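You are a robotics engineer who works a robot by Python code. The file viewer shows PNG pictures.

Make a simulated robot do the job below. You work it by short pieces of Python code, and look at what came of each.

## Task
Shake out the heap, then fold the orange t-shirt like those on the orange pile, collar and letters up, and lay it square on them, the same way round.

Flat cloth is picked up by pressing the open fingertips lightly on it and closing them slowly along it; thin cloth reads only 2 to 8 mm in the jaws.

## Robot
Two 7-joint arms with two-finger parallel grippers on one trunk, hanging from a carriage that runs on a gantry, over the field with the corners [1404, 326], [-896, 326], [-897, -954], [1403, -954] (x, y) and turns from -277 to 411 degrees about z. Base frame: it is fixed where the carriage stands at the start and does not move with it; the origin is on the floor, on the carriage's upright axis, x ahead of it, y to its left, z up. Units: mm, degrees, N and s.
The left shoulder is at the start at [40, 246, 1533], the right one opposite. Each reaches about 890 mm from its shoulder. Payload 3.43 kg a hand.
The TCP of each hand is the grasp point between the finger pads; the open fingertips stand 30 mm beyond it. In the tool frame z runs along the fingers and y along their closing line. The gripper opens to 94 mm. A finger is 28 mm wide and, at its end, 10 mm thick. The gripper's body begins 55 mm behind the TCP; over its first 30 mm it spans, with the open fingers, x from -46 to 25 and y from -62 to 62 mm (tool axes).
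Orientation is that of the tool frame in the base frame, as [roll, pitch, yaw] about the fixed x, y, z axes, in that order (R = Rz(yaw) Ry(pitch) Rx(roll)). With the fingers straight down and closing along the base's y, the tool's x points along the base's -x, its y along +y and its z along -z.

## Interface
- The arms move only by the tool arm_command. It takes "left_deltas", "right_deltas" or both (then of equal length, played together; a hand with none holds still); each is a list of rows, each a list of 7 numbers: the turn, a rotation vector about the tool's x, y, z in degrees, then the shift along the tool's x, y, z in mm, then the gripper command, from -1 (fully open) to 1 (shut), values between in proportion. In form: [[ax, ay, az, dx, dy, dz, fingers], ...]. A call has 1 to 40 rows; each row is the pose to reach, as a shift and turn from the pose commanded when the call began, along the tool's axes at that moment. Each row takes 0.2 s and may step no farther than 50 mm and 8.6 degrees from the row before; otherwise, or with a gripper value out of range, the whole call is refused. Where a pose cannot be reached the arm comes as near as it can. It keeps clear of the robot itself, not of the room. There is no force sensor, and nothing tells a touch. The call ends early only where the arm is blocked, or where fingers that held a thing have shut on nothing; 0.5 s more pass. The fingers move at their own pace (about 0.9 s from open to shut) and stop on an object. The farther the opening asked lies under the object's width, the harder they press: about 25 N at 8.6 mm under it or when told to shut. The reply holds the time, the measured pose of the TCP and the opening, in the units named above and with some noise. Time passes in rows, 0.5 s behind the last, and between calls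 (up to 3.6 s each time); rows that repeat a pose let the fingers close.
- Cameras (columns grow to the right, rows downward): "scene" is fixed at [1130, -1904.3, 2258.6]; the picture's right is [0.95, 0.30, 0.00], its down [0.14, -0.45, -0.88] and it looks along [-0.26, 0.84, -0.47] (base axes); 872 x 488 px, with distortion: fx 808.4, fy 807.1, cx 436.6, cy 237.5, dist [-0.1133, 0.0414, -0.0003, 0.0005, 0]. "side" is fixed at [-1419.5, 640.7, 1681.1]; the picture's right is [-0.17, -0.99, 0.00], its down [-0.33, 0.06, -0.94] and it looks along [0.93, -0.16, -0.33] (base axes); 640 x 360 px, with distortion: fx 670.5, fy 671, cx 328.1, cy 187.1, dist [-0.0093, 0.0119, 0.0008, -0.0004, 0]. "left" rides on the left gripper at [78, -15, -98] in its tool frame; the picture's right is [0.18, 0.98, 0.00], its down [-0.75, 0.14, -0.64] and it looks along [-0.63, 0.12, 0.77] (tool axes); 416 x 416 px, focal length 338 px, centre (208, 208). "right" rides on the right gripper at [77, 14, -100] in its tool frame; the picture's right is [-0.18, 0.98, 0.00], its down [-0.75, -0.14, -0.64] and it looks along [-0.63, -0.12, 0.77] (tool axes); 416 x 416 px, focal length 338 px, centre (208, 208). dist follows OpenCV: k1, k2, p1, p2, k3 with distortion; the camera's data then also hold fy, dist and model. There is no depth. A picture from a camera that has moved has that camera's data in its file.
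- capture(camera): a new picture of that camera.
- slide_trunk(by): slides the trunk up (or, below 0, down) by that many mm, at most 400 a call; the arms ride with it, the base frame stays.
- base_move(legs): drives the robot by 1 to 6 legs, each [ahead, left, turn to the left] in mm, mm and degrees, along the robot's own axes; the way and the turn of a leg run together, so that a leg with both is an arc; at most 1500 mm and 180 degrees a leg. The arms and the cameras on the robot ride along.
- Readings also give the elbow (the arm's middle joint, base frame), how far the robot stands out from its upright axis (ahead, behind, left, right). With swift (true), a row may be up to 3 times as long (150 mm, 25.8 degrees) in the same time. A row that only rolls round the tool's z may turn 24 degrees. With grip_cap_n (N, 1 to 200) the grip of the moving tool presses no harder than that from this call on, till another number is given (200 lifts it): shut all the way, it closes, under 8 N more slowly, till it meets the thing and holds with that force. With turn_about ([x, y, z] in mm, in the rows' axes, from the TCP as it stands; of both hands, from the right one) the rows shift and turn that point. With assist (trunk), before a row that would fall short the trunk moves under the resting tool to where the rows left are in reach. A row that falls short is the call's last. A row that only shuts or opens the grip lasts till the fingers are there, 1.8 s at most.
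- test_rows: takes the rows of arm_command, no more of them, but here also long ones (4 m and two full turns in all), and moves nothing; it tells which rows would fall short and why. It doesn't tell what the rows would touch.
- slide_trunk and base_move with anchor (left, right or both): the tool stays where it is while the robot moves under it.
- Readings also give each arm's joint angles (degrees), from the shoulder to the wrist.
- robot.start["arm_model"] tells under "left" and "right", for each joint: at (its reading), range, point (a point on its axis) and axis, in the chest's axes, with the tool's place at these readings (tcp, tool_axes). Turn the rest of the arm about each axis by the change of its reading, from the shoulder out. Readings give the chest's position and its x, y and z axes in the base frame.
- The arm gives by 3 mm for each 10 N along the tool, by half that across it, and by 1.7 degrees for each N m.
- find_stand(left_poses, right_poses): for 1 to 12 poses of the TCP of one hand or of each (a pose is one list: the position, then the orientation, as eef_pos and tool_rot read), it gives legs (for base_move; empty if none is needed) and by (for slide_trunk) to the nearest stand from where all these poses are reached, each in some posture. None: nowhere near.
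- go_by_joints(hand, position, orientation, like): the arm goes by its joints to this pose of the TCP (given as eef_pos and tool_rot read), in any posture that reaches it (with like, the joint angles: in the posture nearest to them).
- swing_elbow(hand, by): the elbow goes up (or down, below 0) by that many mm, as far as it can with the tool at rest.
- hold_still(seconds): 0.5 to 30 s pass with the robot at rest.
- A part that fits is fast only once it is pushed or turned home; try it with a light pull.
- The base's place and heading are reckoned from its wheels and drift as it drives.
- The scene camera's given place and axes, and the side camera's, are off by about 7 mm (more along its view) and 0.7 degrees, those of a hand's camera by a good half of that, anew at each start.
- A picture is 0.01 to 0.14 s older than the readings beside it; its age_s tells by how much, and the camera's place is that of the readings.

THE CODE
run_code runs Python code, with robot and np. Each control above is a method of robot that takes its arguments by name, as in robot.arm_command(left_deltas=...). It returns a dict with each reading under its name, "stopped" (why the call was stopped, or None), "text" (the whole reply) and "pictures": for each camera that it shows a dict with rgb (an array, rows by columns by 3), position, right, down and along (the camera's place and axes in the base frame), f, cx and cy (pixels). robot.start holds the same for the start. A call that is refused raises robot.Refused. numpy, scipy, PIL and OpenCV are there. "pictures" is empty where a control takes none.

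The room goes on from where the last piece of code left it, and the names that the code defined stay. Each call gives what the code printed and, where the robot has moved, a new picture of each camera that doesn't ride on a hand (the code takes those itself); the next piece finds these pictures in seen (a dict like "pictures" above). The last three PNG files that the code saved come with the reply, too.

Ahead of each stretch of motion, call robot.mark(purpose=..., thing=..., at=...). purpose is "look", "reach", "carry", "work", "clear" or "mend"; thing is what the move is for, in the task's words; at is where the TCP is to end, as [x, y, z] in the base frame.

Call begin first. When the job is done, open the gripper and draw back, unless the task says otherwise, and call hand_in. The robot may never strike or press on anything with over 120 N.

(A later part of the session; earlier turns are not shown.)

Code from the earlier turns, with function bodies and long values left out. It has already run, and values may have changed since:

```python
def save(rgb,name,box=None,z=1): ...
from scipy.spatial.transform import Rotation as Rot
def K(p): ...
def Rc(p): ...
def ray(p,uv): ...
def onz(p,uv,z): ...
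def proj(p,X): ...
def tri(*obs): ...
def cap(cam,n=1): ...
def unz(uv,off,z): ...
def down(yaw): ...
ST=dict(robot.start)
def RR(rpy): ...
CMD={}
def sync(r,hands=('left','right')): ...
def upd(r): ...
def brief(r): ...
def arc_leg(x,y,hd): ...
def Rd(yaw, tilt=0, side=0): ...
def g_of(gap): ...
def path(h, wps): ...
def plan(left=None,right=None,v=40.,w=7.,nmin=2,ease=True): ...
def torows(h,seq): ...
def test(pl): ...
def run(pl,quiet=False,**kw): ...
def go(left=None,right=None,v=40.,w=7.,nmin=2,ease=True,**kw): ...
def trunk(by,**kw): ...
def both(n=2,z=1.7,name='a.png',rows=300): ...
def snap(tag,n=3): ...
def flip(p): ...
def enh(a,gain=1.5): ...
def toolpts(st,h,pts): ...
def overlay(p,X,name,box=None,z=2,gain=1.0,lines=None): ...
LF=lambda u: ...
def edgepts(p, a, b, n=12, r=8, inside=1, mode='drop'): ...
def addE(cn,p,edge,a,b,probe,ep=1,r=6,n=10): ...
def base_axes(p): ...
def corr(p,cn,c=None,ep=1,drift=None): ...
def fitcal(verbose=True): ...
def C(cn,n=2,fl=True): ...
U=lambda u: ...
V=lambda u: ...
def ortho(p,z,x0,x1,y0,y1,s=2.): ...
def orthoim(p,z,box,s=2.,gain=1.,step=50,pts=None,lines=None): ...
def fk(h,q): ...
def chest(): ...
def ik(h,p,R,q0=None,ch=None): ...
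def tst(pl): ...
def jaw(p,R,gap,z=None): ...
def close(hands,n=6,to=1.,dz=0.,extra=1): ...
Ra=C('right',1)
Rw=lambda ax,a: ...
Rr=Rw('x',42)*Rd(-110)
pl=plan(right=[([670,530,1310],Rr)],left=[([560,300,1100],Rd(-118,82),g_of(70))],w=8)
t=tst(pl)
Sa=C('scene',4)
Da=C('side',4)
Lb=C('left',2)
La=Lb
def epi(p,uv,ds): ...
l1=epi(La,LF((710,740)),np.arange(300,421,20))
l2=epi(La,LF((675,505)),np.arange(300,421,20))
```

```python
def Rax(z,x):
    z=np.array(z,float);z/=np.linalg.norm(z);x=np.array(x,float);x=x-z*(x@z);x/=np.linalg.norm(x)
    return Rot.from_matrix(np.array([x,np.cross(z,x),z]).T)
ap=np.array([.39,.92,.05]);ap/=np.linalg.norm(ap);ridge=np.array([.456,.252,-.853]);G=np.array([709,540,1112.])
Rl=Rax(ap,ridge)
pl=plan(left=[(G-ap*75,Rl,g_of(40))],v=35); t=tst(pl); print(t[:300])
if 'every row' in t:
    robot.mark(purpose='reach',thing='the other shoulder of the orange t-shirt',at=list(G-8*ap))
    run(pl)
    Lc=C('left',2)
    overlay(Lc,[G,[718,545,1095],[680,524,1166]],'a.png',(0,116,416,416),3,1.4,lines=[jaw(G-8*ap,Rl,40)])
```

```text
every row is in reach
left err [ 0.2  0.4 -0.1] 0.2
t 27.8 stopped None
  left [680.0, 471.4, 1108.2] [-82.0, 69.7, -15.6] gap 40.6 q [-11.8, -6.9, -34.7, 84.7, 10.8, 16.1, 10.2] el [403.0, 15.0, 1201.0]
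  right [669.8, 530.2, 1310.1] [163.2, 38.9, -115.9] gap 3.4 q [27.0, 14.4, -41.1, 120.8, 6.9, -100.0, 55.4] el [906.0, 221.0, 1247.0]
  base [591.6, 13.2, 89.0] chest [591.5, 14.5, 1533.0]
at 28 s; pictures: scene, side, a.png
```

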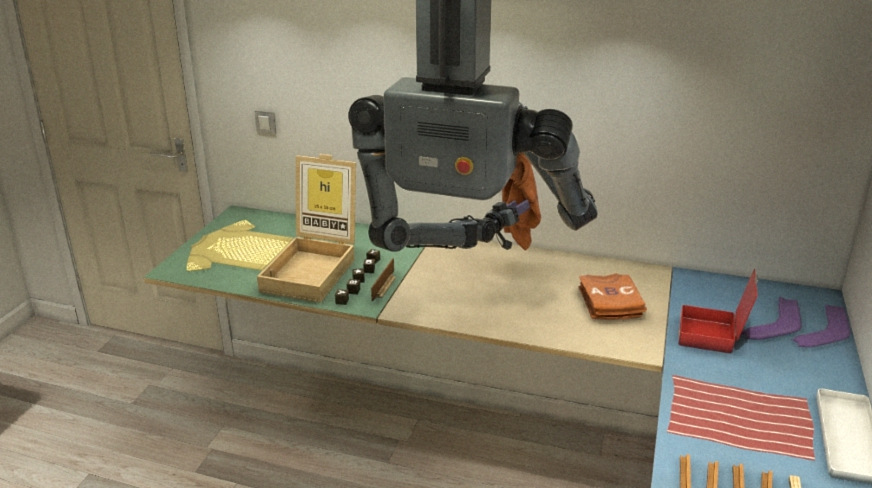

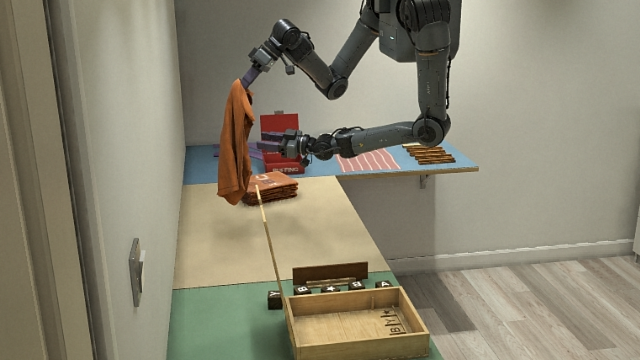

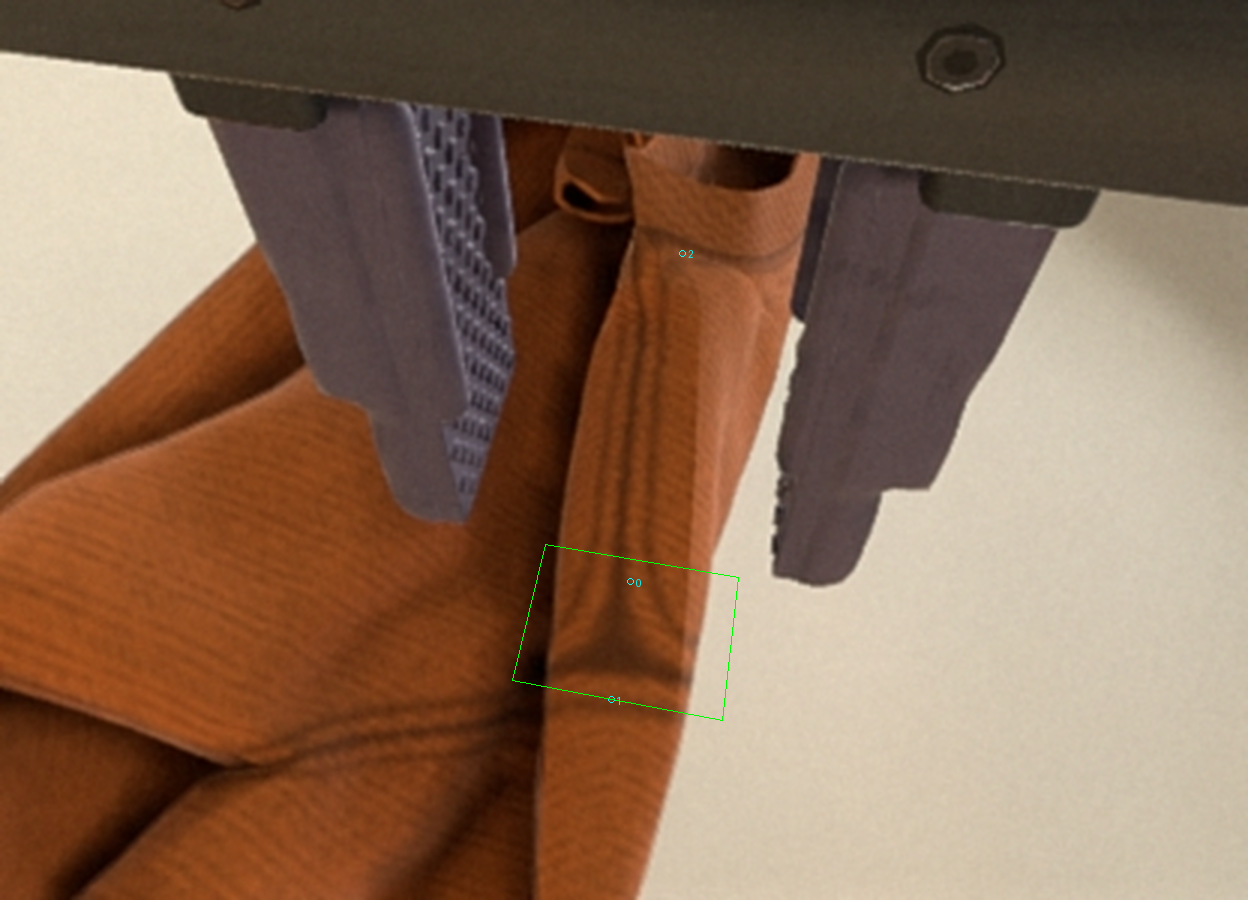

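```python
J,e=tri((La,unz((432,935),(150,170),5)),(Lc,LF((618,660)))); print(J,e)
N_,e=tri((La,unz((352,577),(150,170),5)),(Lc,LF((650,232)))); print(N_,e,np.linalg.norm(J-N_))
rd=(J-N_)/np.linalg.norm(J-N_); G2=J-rd*17; print(G2)
assert np.linalg.norm(G2-G)<15
go(left=[(G2-ap*6,Rl,None)],v=22)
Ld=C('left',1)
close(['left'],n=3)
Le=C('left',1)
save(np.clip(np.hstack([Ld['rgb'][116:],Le['rgb'][116:]])*1.4,0,255),'a.png',None,2)
```

```text
[ 714.8  541.9 1100.2] [0.1, 0.1]
[ 672.4  521.4 1163. ] [0.1, 0.1] 78.49745218795316
[ 705.61753637  537.46036546 1113.80044142]
left err [ 0.   0.2 -0.7] 0.2
t 29.7 stopped None
  left [703.3, 532.1, 1112.8] [-82.0, 69.7, -15.6] gap 40.6 q [-0.4, -9.4, -36.7, 74.1, 15.0, 15.0, 15.4] el [420.0, 81.0, 1202.0]
  right [669.8, 530.2, 1310.0] [163.2, 38.9, -115.9] gap 3.4 q [27.0, 14.4, -41.1, 120.8, 6.9, -99.9, 55.4] el [906.0, 221.0, 1247.0]
  base [591.6, 13.2, 89.0] chest [591.4, 14.4, 1533.2]
left err [-0.1  0.3 -0. ] 0.2
t 40.9 stopped None
  left [703.2, 532.2, 1113.5] [-82.0, 69.7, -15.6] gap 6.8 q [-0.3, -9.3, -36.9, 74.2, 15.2, 14.8, 15.5] el [420.0, 81.0, 1202.0]
  right [669.8, 530.3, 1310.1] [163.2, 38.9, -115.9] gap 3.4 q [27.0, 14.5, -41.2, 120.8, 6.9, -99.9, 55.4] el [906.0, 221.0, 1247.0]
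  base [591.6, 13.2, 89.0] chest [591.4, 14.5, 1533.4]
at 41 s; pictures: scene, side, a.png
```

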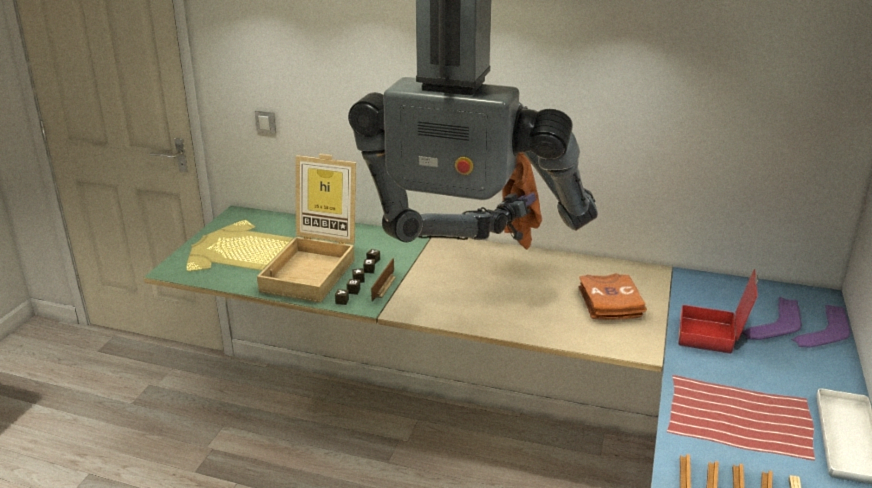

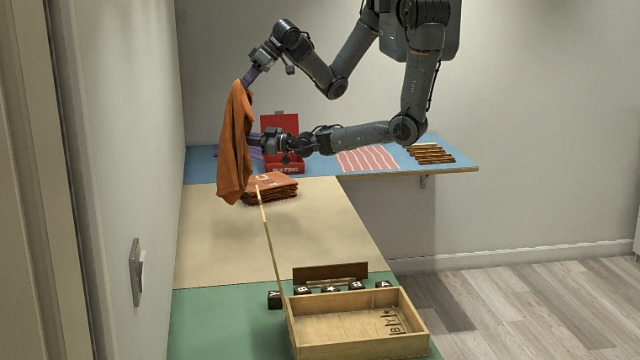

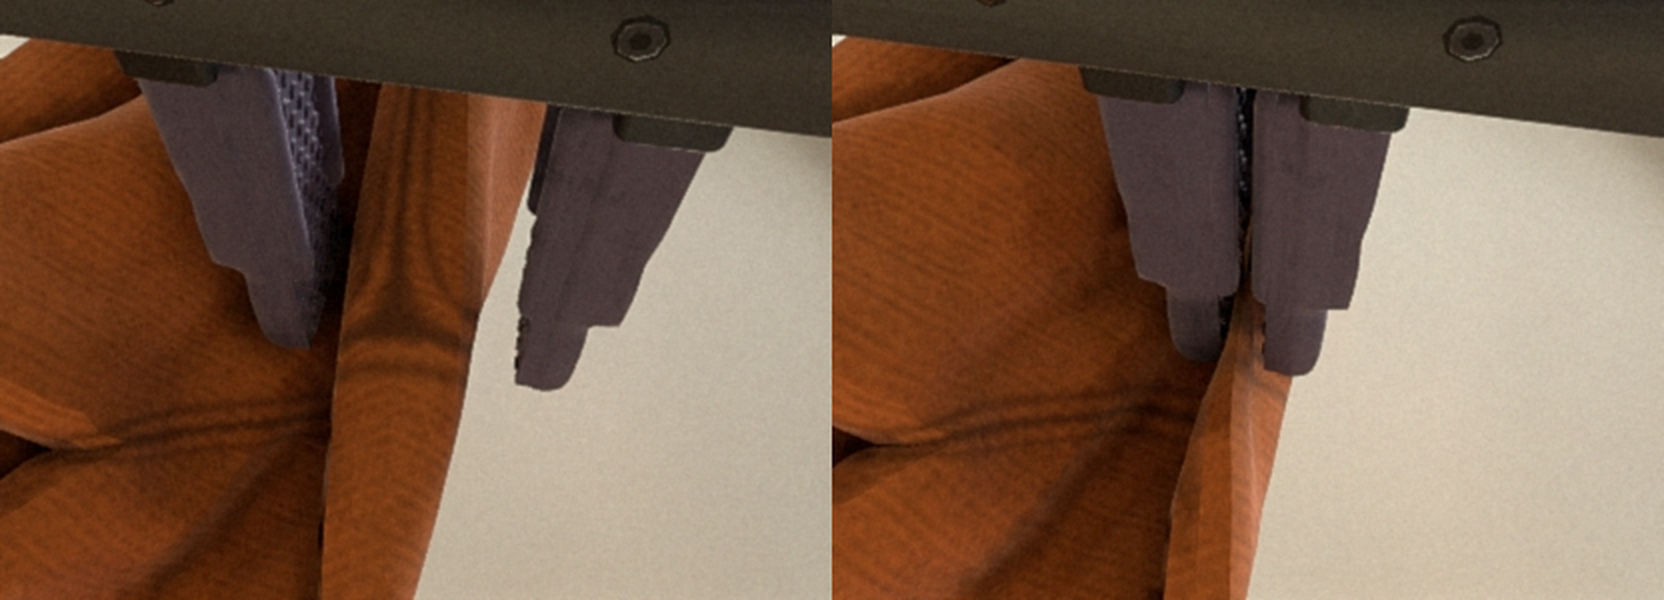

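```python
def Rp(az,tilt,roll):
    # fingers point to azimuth az, tilt from straight down; roll 0: camera beneath; roll>0 camera goes to the pointing direction's left
    return Rd(az+180,tilt)*Rw('z',roll)
print(Rp(90,60,90).apply([1,0,0]).round(2))
def ikpath(h,seq,step=3):
    q=ST[h+'_joint angles']
    for i,(p,R,g) in enumerate(seq):
        q,e,el=ik(h,p,R,q0=q)
        if i%step==0 or i==len(seq)-1: print(h,i,np.round(p),q,e,el)
lw=[([630,505,1190],Rp(70,82,45),None),([560,520,1300],Rp(75,68,125),None)]
rw=[([715,535,1310],Rw('x',42)*Rd(-120),None),([735,535,1280],Rw('x',42)*Rd(-130),None)]
pl=plan(left=lw,right=rw,w=8); print(tst(pl)[:400]); ikpath('left',pl['left'])
print([round(np.linalg.norm(a[0]+a[1].apply([0,0,25])-b[0]-b[1].apply([0,0,25]))) for a,b in zip(pl['left'],pl['right'])])
```

```text
[-1.  0.  0.]
every row is in reach
left 0 [ 698.  529. 1118.] [ -1.  -8. -38.  77.  16.  13.  12.] 0.0 [ 411.   78. 1200.]
left 3 [ 671.  516. 1144.] [ -2.   0. -44.  90.  21.   0.  -7.] 0.0 [ 367.   69. 1194.]
left 6 [ 646.  507. 1171.] [ -2.   6. -47. 100.  27. -11. -29.] 0.0 [ 333.   71. 1194.]
left 9 [ 623.  505. 1199.] [  1.  11. -50. 108.  31. -22. -51.] 0.0 [ 306.   83. 1196.]
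left 12 [ 601.  506. 1230.] [  5.  17. -53. 115.  34. -35. -71.] 0.0 [ 273.  110. 1205.]
left 15 [ 581.  510. 1261.] [ 11.  20. -55. 121.  38. -47. -93.] 0.0 [ 254.  142. 1217.]
left 18 [ 563.  518. 1295.] [  20.   23.  -59.  124.   47.  -59. -118.] 0.0 [ 242.  188. 1236.]
left 19 [ 560.  520. 1300.] [  22.   23.  -60.  125.   49.  -61. -122.] 0.0 [ 241.  196. 1240.]
[176, 166, 157, 150, 144, 139, 136, 133, 132, 131, 131, 132, 134, 137, 141, 146, 152, 160, 168, 172]
at 42 s; pictures: scene, side
```

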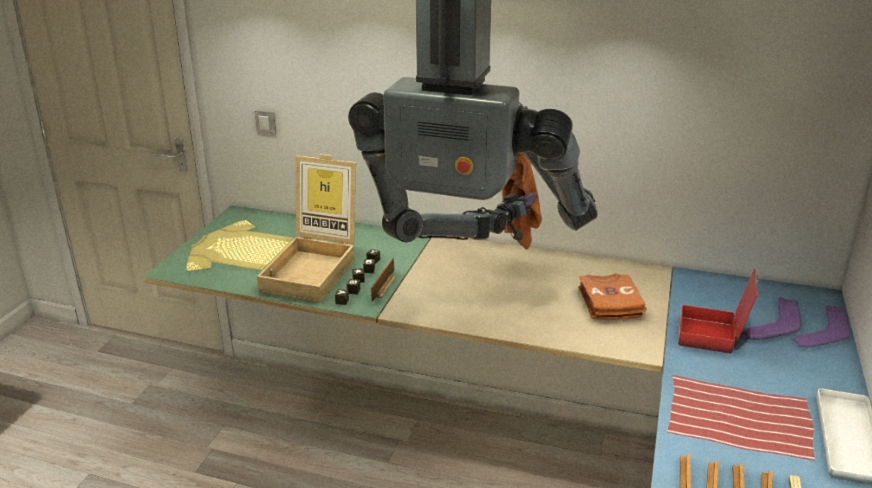

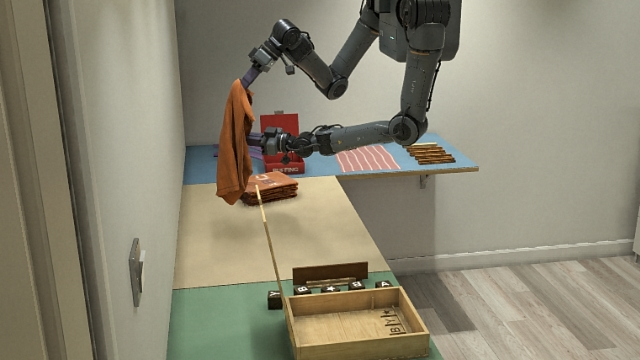

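```python
robot.mark(purpose='work',thing='spread the orange t-shirt by its shoulders',at=[560,520,1300])
run(pl)
d=snap('two',1)
rw=[([737,528,1284],None,g_of(45)),([770,440,1230],Rp(100,58,-20),g_of(60)),([740,340,1050],Rp(122,82,0),g_of(60))]
pl=plan(right=rw,w=8,v=[4,40,42]); print(len(pl['right']),tst(pl)[:400]); ikpath('right',pl['right'])
```

```text
left err [ 0.5  0.4 -0.8] 0.2
right err [-0.2 -0.2  0.2] 0.2
t 46.1 stopped None
  left [560.5, 520.4, 1299.2] [116.2, -32.0, 150.2] gap 6.8 q [22.1, 23.5, -60.4, 124.5, 48.5, -60.9, -121.1] el [238.0, 196.0, 1241.0]
  right [734.8, 534.8, 1280.2] [149.8, 31.0, -138.5] gap 3.4 q [17.1, 17.1, -32.0, 123.0, 15.2, -92.6, 59.8] el [924.0, 170.0, 1227.0]
  base [591.7, 13.2, 89.0] chest [591.5, 14.5, 1533.1]
18 every row is in reach
right 0 [ 735.  534. 1282.] [ 17.  17. -32. 123.  15. -93.  60.] 0.0 [ 924.  171. 1227.]
right 3 [ 740.  521. 1283.] [ 15.  20. -32. 127.  12. -91.  56.] 0.0 [ 942.  157. 1227.]
right 6 [ 753.  498. 1272.] [  9.  29. -32. 132.   6. -81.  46.] 0.0 [ 990.  121. 1237.]
right 9 [ 766.  465. 1250.] [  7.  46. -43. 136.  16. -69.  32.] 0.1 [1068.  100. 1287.]
right 12 [ 769.  427. 1214.] [ 10.  59. -63. 137.  34. -48.  19.] 0.1 [1116.   93. 1342.]
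right 15 [ 752.  371. 1113.] [  1.  57. -73. 119.  42.  -8.  26.] 0.0 [1105.   59. 1321.]
right 17 [ 740.  340. 1050.] [ -2.  49. -76. 103.  45.  11.  32.] 0.0 [1075.   45. 1288.]
at 47 s; pictures: scene, side
```

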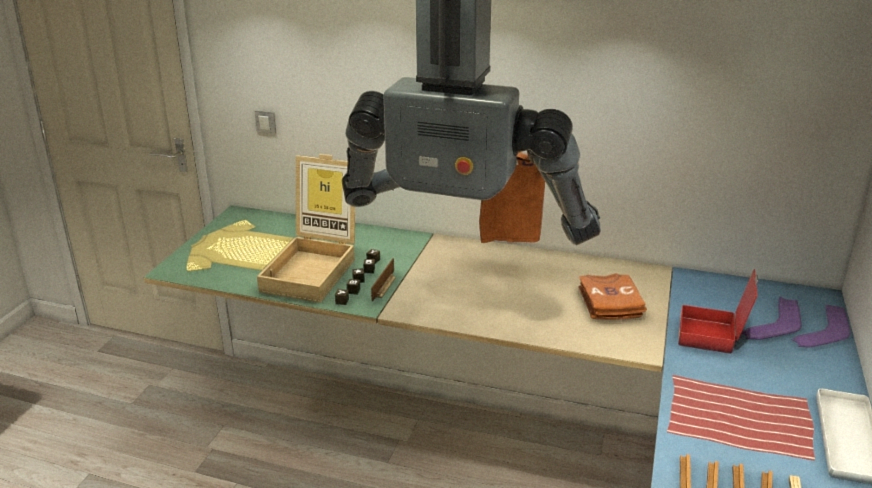

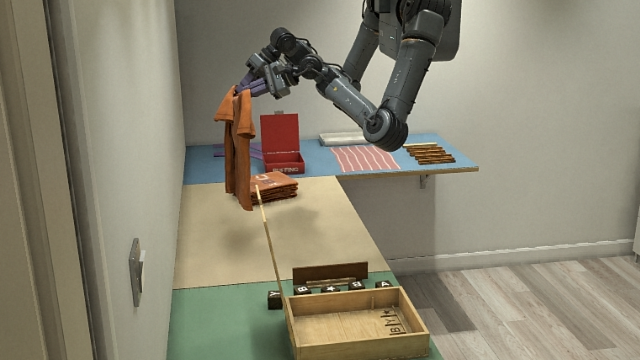

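```python
save(np.clip(np.hstack([flip(d['left'])['rgb'][116:],flip(d['right'])['rgb'][116:]])*1.3,0,255),'c.png',None,1.6)
robot.mark(purpose='reach',thing='the first shoulder of the orange t-shirt, at its outer end',at=[740,340,1050])
p,R=CMD['right']
pl=plan(right=rw[1:],w=8,v=[40,42])
seq=[(p,R,g_of(40))]+[(a,b,g_of(50)) for a,b,c in pl['right']]
pl={'right':seq}; t=tst(pl); print(t[:200])
if 'every row' in t:
    run(pl)
    for i in range(4): cap('side',2)
    Ra=C('right',1);Sa=C('scene',1);Da=C('side',1)
    save(np.clip(Ra['rgb']*1.3,0,255),'a.png',(0,116,416,416),3)
    save(np.clip(Da['rgb']*1.3,0,255),'b.png',(190,60,320,235),6)
```

```text
every row is in reach
right err [ 0.5 -0.3  0.5] 0.2
t 51.6 stopped None
  left [560.5, 520.4, 1300.0] [116.2, -31.9, 150.3] gap 6.8 q [22.1, 23.4, -60.4, 124.5, 48.7, -61.0, -121.1] el [239.0, 197.0, 1242.0]
  right [740.5, 339.7, 1050.5] [-178.6, 81.9, -56.5] gap 50.2 q [-7.5, 48.1, -67.4, 103.3, 40.0, 12.5, 29.1] el [1071.0, 25.0, 1287.0]
  base [591.7, 13.2, 89.0] chest [591.5, 14.5, 1533.7]
at 53 s; pictures: scene, side, c.png, a.png, b.png
```

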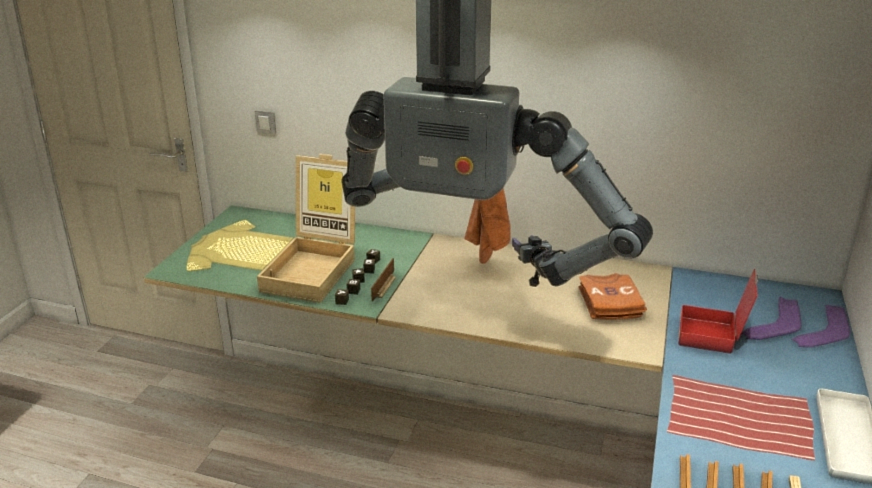

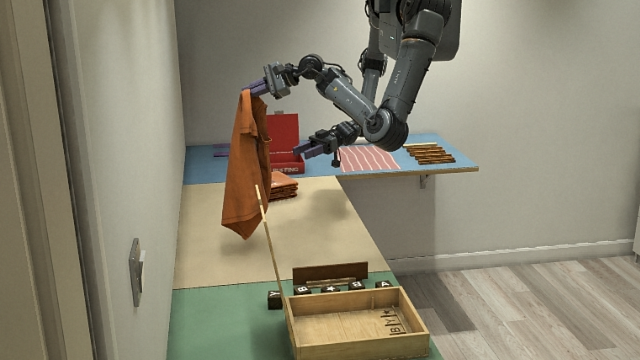

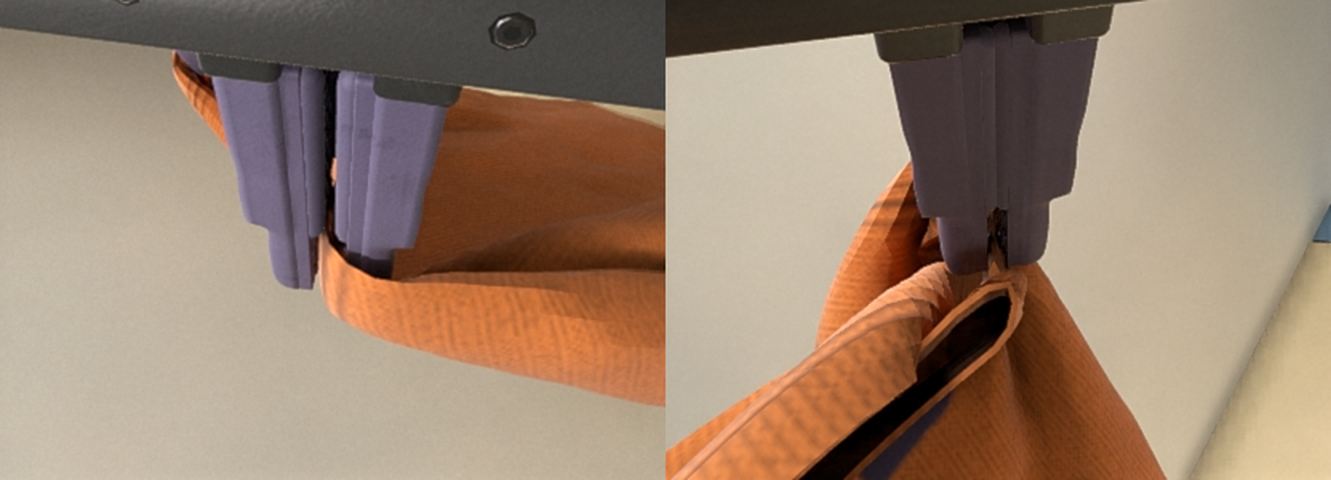

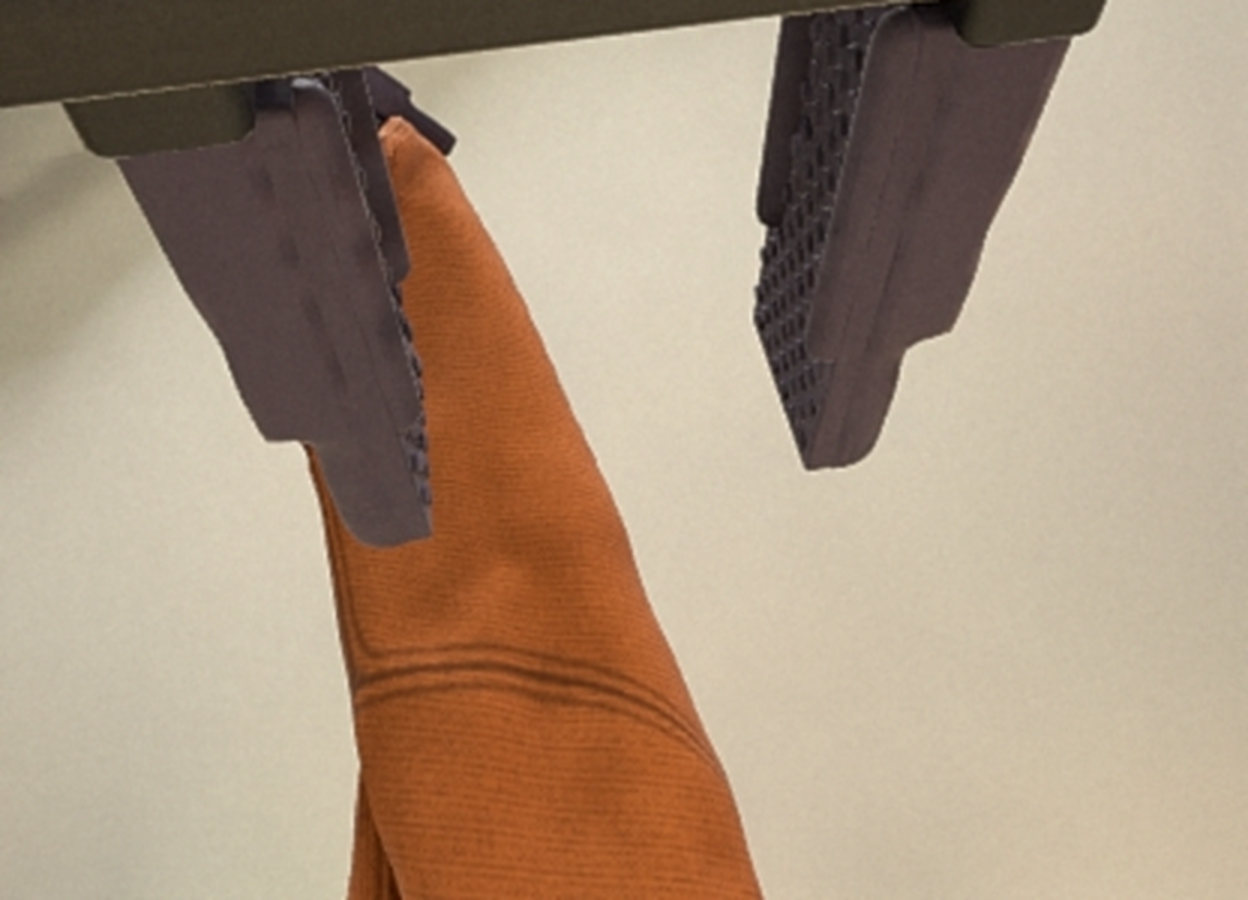

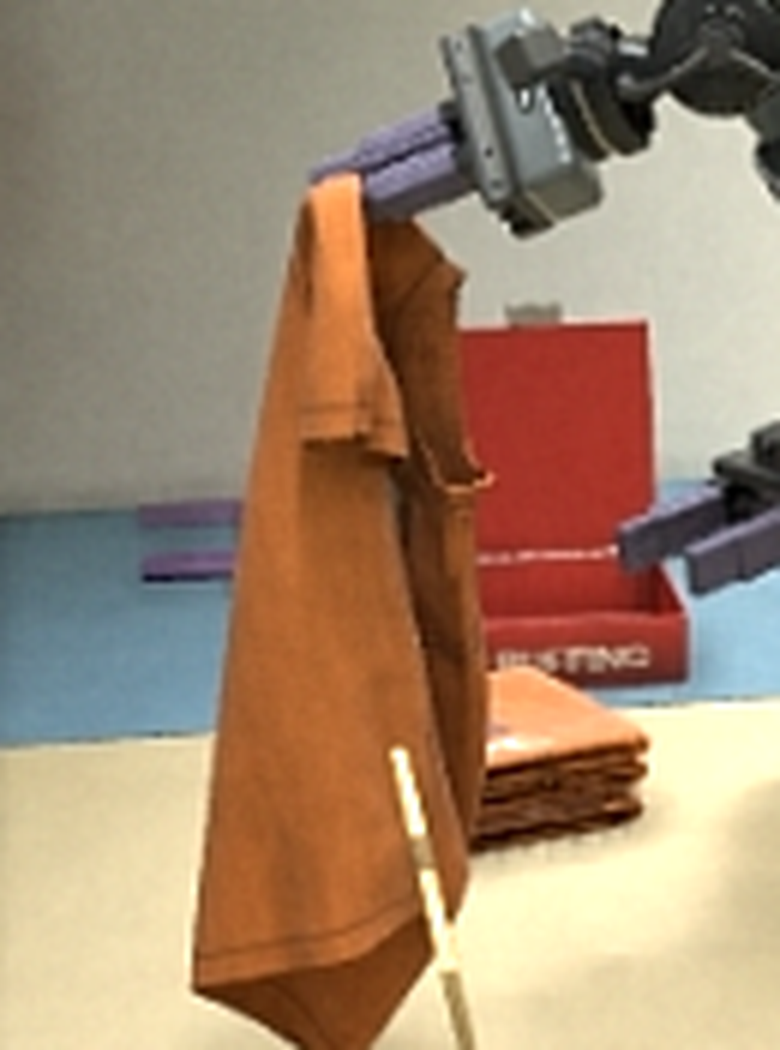

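```python
for i in range(3): cap('side',3)
Ra=C('right',2);Sa=C('scene',4);Da=C('side',4);Rb=C('right',2)
print(np.abs(Ra['rgb']-Rb['rgb']).mean()); Ra=Rb
save(np.clip(Ra['rgb']*1.4,0,255),'a.png',(0,116,416,416),2)
l1=epi(Ra,LF((358,672)),np.arange(260,381,20)); l2=epi(Ra,LF((700,750)),np.arange(300,401,20))
print(l1.round(),l2.round())
overlay(Da,np.vstack([l1,l2]),'b.png',(215,80,305,245),7,1.4)
overlay(Sa,np.vstack([l1,l2]),'c.png',(455,180,525,270),11,1.4)
```

```text
3.7200559356508878
[[ 616.  430. 1042.]
 [ 602.  444. 1046.]
 [ 589.  458. 1051.]
 [ 576.  473. 1055.]
 [ 563.  487. 1059.]
 [ 550.  502. 1064.]
 [ 536.  516. 1068.]] [[ 658.  512. 1017.]
 [ 650.  530. 1019.]
 [ 641.  548. 1021.]
 [ 633.  566. 1023.]
 [ 624.  584. 1025.]
 [ 615.  602. 1027.]]
at 57 s; pictures: a.png, b.png, c.png
```

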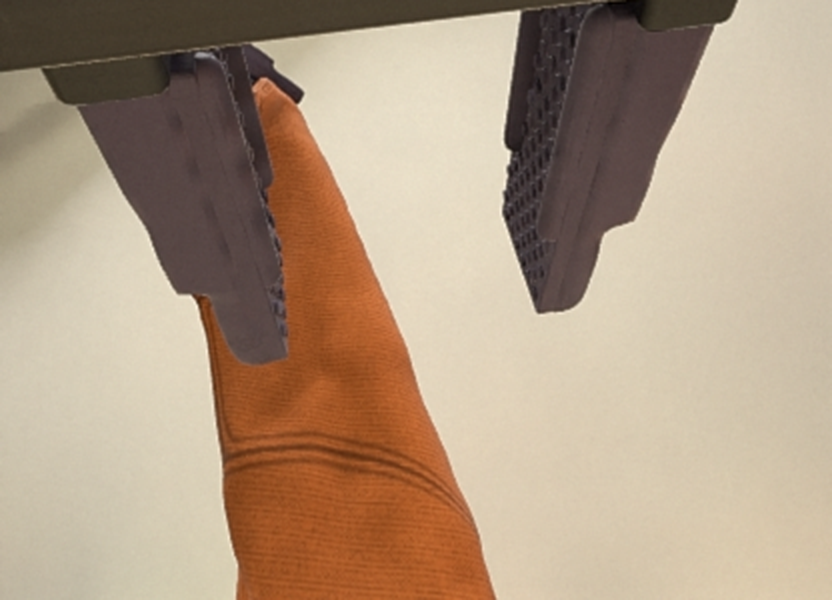

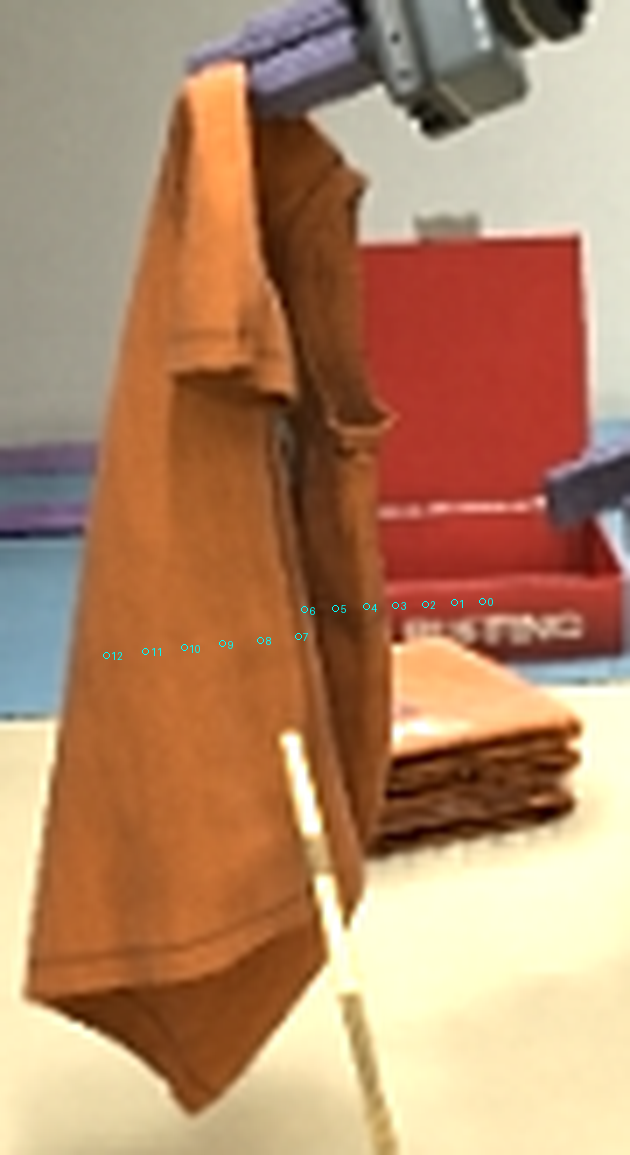

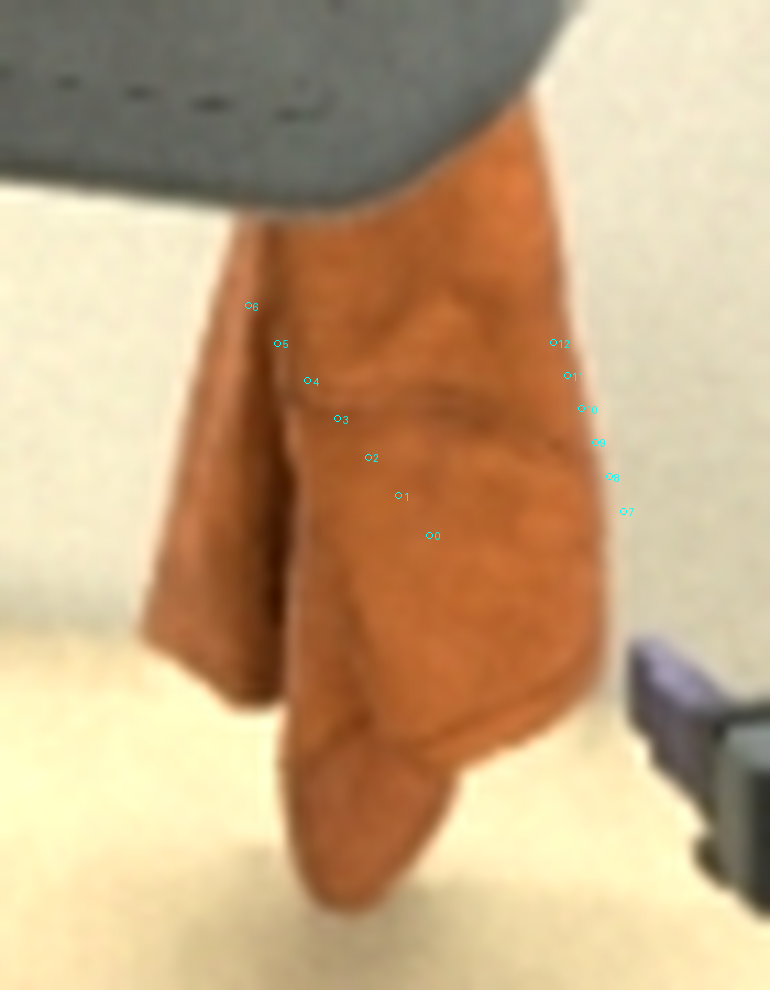

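```python
G=np.array([563,482,1074.]); Rg=Rp(75,88,0); ap=Rg.apply([0,0,1])
pl=plan(right=[([620,370,1064],Rp(92,86,0),g_of(44)),(G-ap*72,Rg,g_of(44))],v=35); t=tst(pl); print(t[:300]); ikpath('right',pl['right'])
if 'every row' in t:
    robot.mark(purpose='reach',thing='the first shoulder of the orange t-shirt, at its outer end',at=list(G-6*ap))
    run(pl)
    Rc_=C('right',2)
    overlay(Rc_,[G,[563,481,1057]],'a.png',(0,116,416,416),3,1.4,lines=[jaw(G-6*ap,Rg,44)])
```

```text
right hand would fall short: row 7, 8 (row 7: the arm would meet the robot's body; short by 12.0 mm and 2.0 degrees; no clear posture reaches the last pose from here; it does with the tool turned by [-14.0, 4.0, 0.0] degrees about the base axes; with assist the robot looks for a place from which the
right 0 [ 726.  341. 1051.] [ -9.  44. -67. 103.  43.  11.  27.] 0.0 [1053.   18. 1272.]
right 3 [ 645.  361. 1061.] [-12.  19. -65.  94.  58.   7.  13.] 0.0 [ 919.   -5. 1208.]
right 6 [ 558.  404. 1074.] [ -8. -13. -59.  67.  73.  15.  11.] 0.1 [ 735.   25. 1211.]
right 7 [ 544.  412. 1077.] [ -6. -19. -56.  60.  74.  18.  12.] 0.4 [ 703.   37. 1222.]
at 57 s; pictures: scene, side
```

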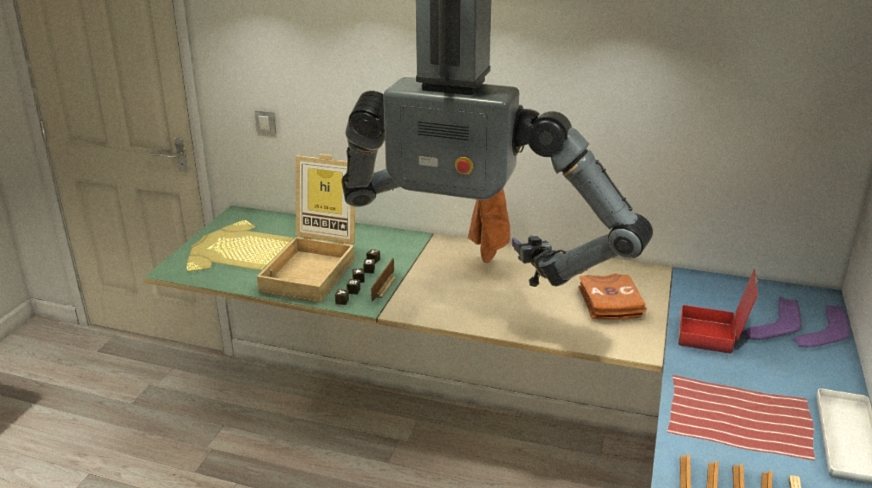

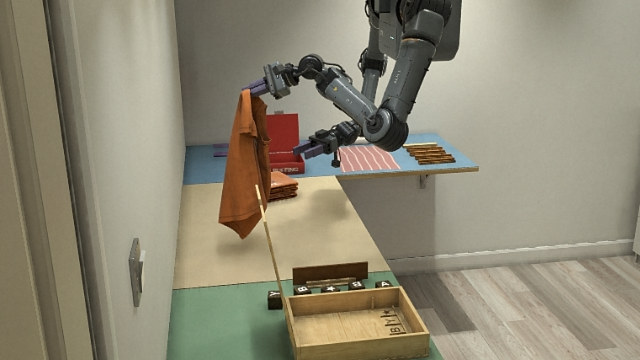

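```python
pl=plan(left=[([645,530,1312],Rp(84,55,108),None)],right=[([668,385,1078],Rp(96,86,0),g_of(48))],v=16,w=4); t=tst(pl); print(t[:300]); ikpath('left',pl['left'])
if 'every row' in t:
    robot.mark(purpose='reach',thing='the first shoulder of the orange t-shirt, at its outer end',at=[668,385,1078])
    run(pl)
    for i in range(6): cap('side',3)
    Ra=C('right',1);Sa=C('scene',2);Da=C('side',2);Rb=C('right',1)
    print(np.abs(Ra['rgb']-Rb['rgb']).mean()); Ra=Rb
    save(np.clip(Ra['rgb']*1.4,0,255),'a.png',(0,116,416,416),3)
    overlay(Da,None,'b.png',(215,70,305,235),6,1.4)
```

```text
left hand would fall short: row 6, 7, 8 (row 6: the arm would meet the robot's body; short by 12.0 mm and 4.0 degrees; another posture of the arm reaches the last pose; with assist the robot looks for a place from which the rows are in reach)
left 0 [ 567.  521. 1301.] [  24.   21.  -62.  123.   55.  -63. -125.] 0.0 [ 253.  205. 1241.]
left 3 [ 603.  525. 1306.] [  13.   -7.  -49.  116.   72.  -57. -158.] 0.0 [ 415.  155. 1214.]
left 6 [ 640.  529. 1311.] [  15.  -21.  -46.  107.   83.  -52. -164.] 1.3 [ 493.  158. 1243.]
left 7 [ 645.  530. 1312.] [  16.  -22.  -47.  106.   83.  -52. -163.] 4.0 [ 496.  159. 1245.]
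at 57 s; pictures: scene, side
```

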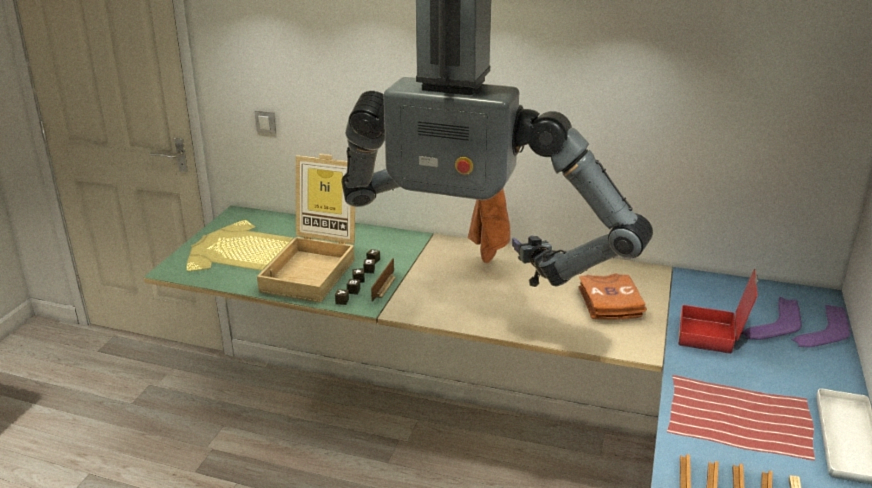

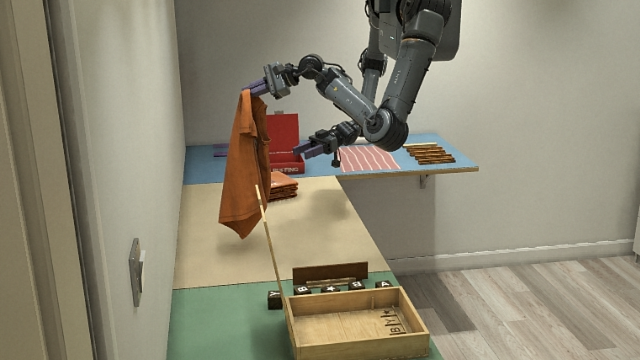

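```python
for p,R in[([630,550,1305],Rp(72,70,100)),([620,560,1305],Rp(78,75,100)),([630,560,1305],Rp(75,80,95))]:
    pl=plan(left=[(p,R,None)],v=16,w=4); print(p,tst(pl)[:120], ik('left',p,R))
for x,az in[(575,90),(630,85),(630,78)]:
    Rg=Rp(az,88,0); ap=Rg.apply([0,0,1]); G=np.array([x,505,1078.])
    pl=plan(right=[(G-ap*80,Rg,g_of(44)),(G-ap*5,Rg,None)],v=35); print(x,az,tst(pl)[:120])
```

```text
[630, 550, 1305] every row is in reach (array([  20.,    9.,  -55.,  114.,   42.,  -55., -102.]), 0.0, array([ 323.,  194., 1222.]))
[620, 560, 1305] every row is in reach (array([  22.,    8.,  -59.,  110.,   54.,  -49., -105.]), 0.0, array([ 327.,  202., 1226.]))
[630, 560, 1305] every row is in reach (array([ 20.,  10., -58., 110.,  47., -42., -95.]), 0.0, array([ 318.,  193., 1222.]))
575 90 every row is in reach
630 85 every row is in reach
630 78 every row is in reach
at 57 s; pictures: scene, side
```

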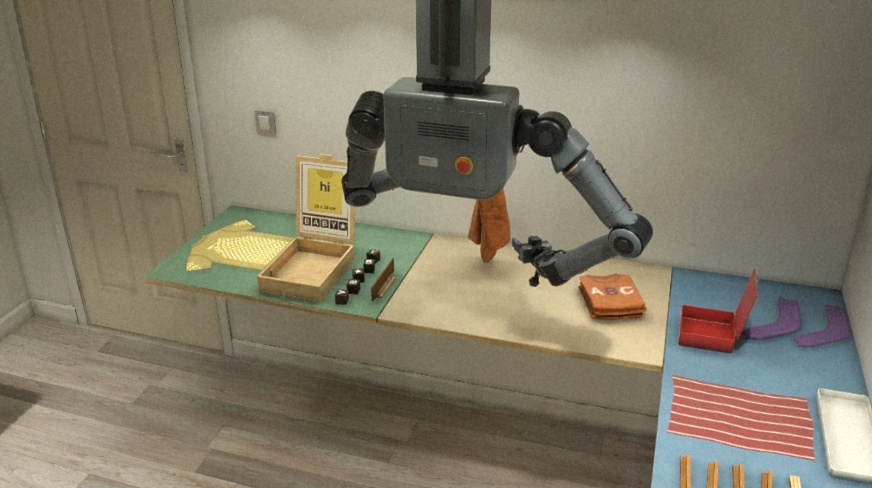

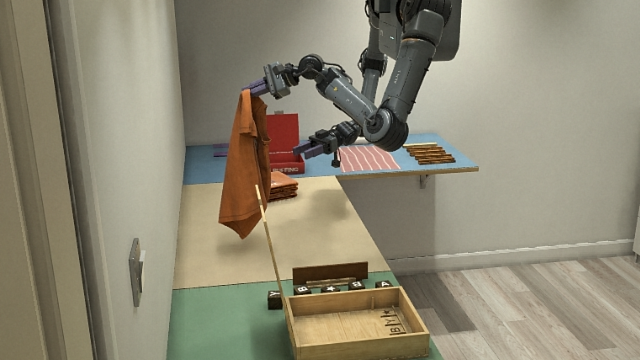

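```python
pl=plan(left=[([625,555,1308],Rp(77,70,102),None)],right=[([635,405,1080],Rp(86,87,0),g_of(48))],v=20,w=5); t=tst(pl); print(t[:300])
if 'every row' in t:
    robot.mark(purpose='reach',thing='the first shoulder of the orange t-shirt, at its outer end',at=[635,405,1080])
    run(pl)
    for i in range(6): cap('side',3)
    Ra=C('right',1);Sa=C('scene',2);Da=C('side',2);Rb=C('right',1)
    print(np.abs(Ra['rgb']-Rb['rgb']).mean()); Ra=Rb
    save(np.clip(Ra['rgb']*1.4,0,255),'a.png',(0,116,416,416),3)
    overlay(Da,None,'b.png',(205,70,295,235),6,1.4)
```

```text
every row is in reach
left err [ 0.4  0.1 -0.2] 0.1
right err [-0.3 -0.2  0.1] 0.1
t 58.8 stopped None
  left [625.4, 555.1, 1307.8] [110.3, -11.2, 162.8] gap 6.8 q [23.7, 7.0, -59.0, 111.4, 55.1, -55.7, -109.7] el [334.0, 210.0, 1229.0]
  right [634.7, 404.8, 1080.1] [178.4, 86.9, -95.6] gap 47.4 q [-8.3, 7.4, -62.1, 87.5, 65.9, 5.8, 10.1] el [854.0, 15.0, 1196.0]
  base [591.6, 13.2, 89.0] chest [591.4, 14.5, 1533.7]
2.328876201923077
at 61 s; pictures: scene, side, a.png, b.png
```

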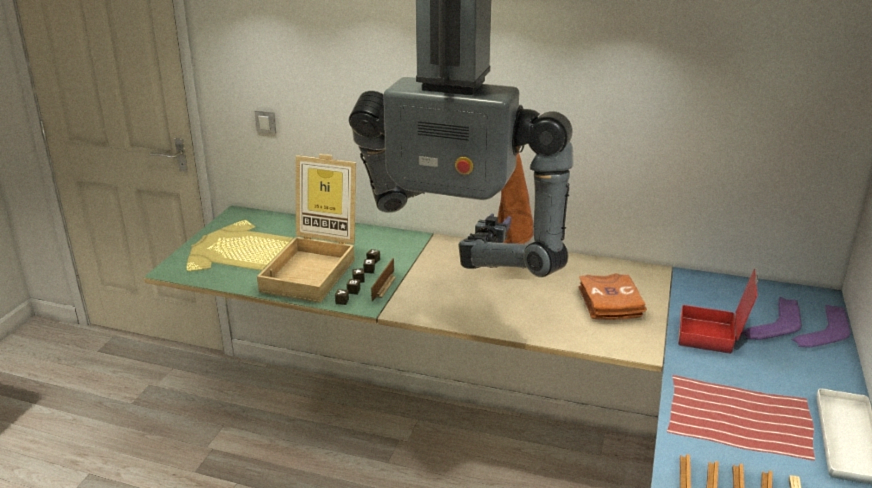

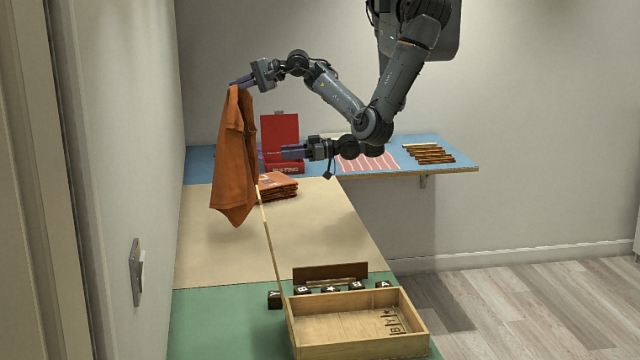

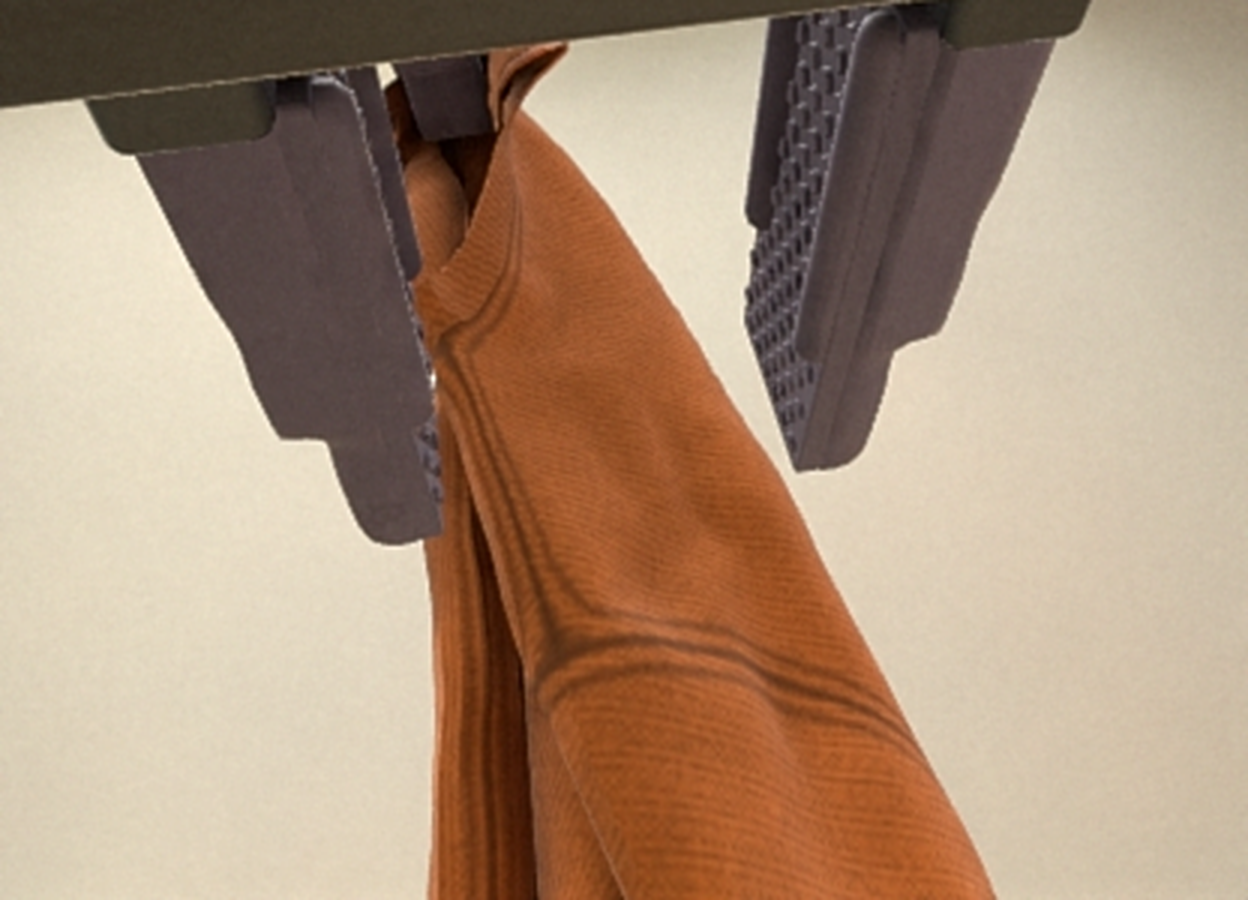

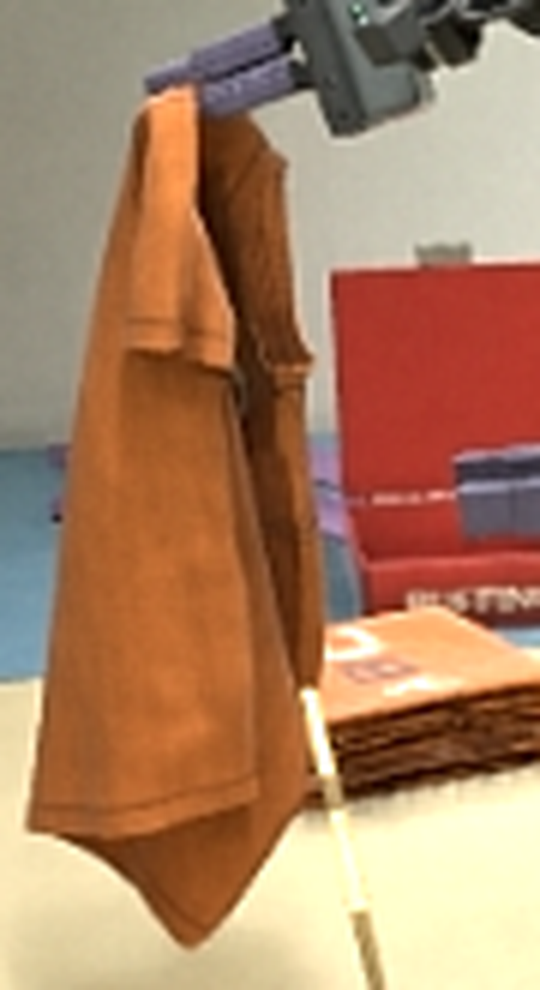

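```python
for i in range(3): cap('side',3)
Ra=C('right',2);Da=C('side',3)
l1=epi(Ra,LF((560,648)),np.arange(180,261,10)); l2=epi(Ra,LF((440,345)),np.arange(200,281,10))
print(l1.round(),l2.round())
overlay(Da,np.vstack([l1,l2]),'b.png',(230,110,280,180),14,1.5)
overlay(Ra,[l1[0],l2[0]],'a.png',(100,190,260,370),4,1.5)
```

```text
[[ 628.  476. 1060.]
 [ 629.  486. 1063.]
 [ 630.  496. 1066.]
 [ 631.  505. 1069.]
 [ 631.  515. 1072.]
 [ 632.  524. 1075.]
 [ 633.  534. 1077.]
 [ 633.  543. 1080.]
 [ 634.  553. 1083.]] [[ 614.  471. 1119.]
 [ 614.  479. 1124.]
 [ 614.  487. 1130.]
 [ 614.  495. 1136.]
 [ 614.  504. 1141.]
 [ 613.  512. 1147.]
 [ 613.  520. 1152.]
 [ 613.  529. 1158.]
 [ 613.  537. 1164.]]
at 63 s; pictures: b.png, a.png
```

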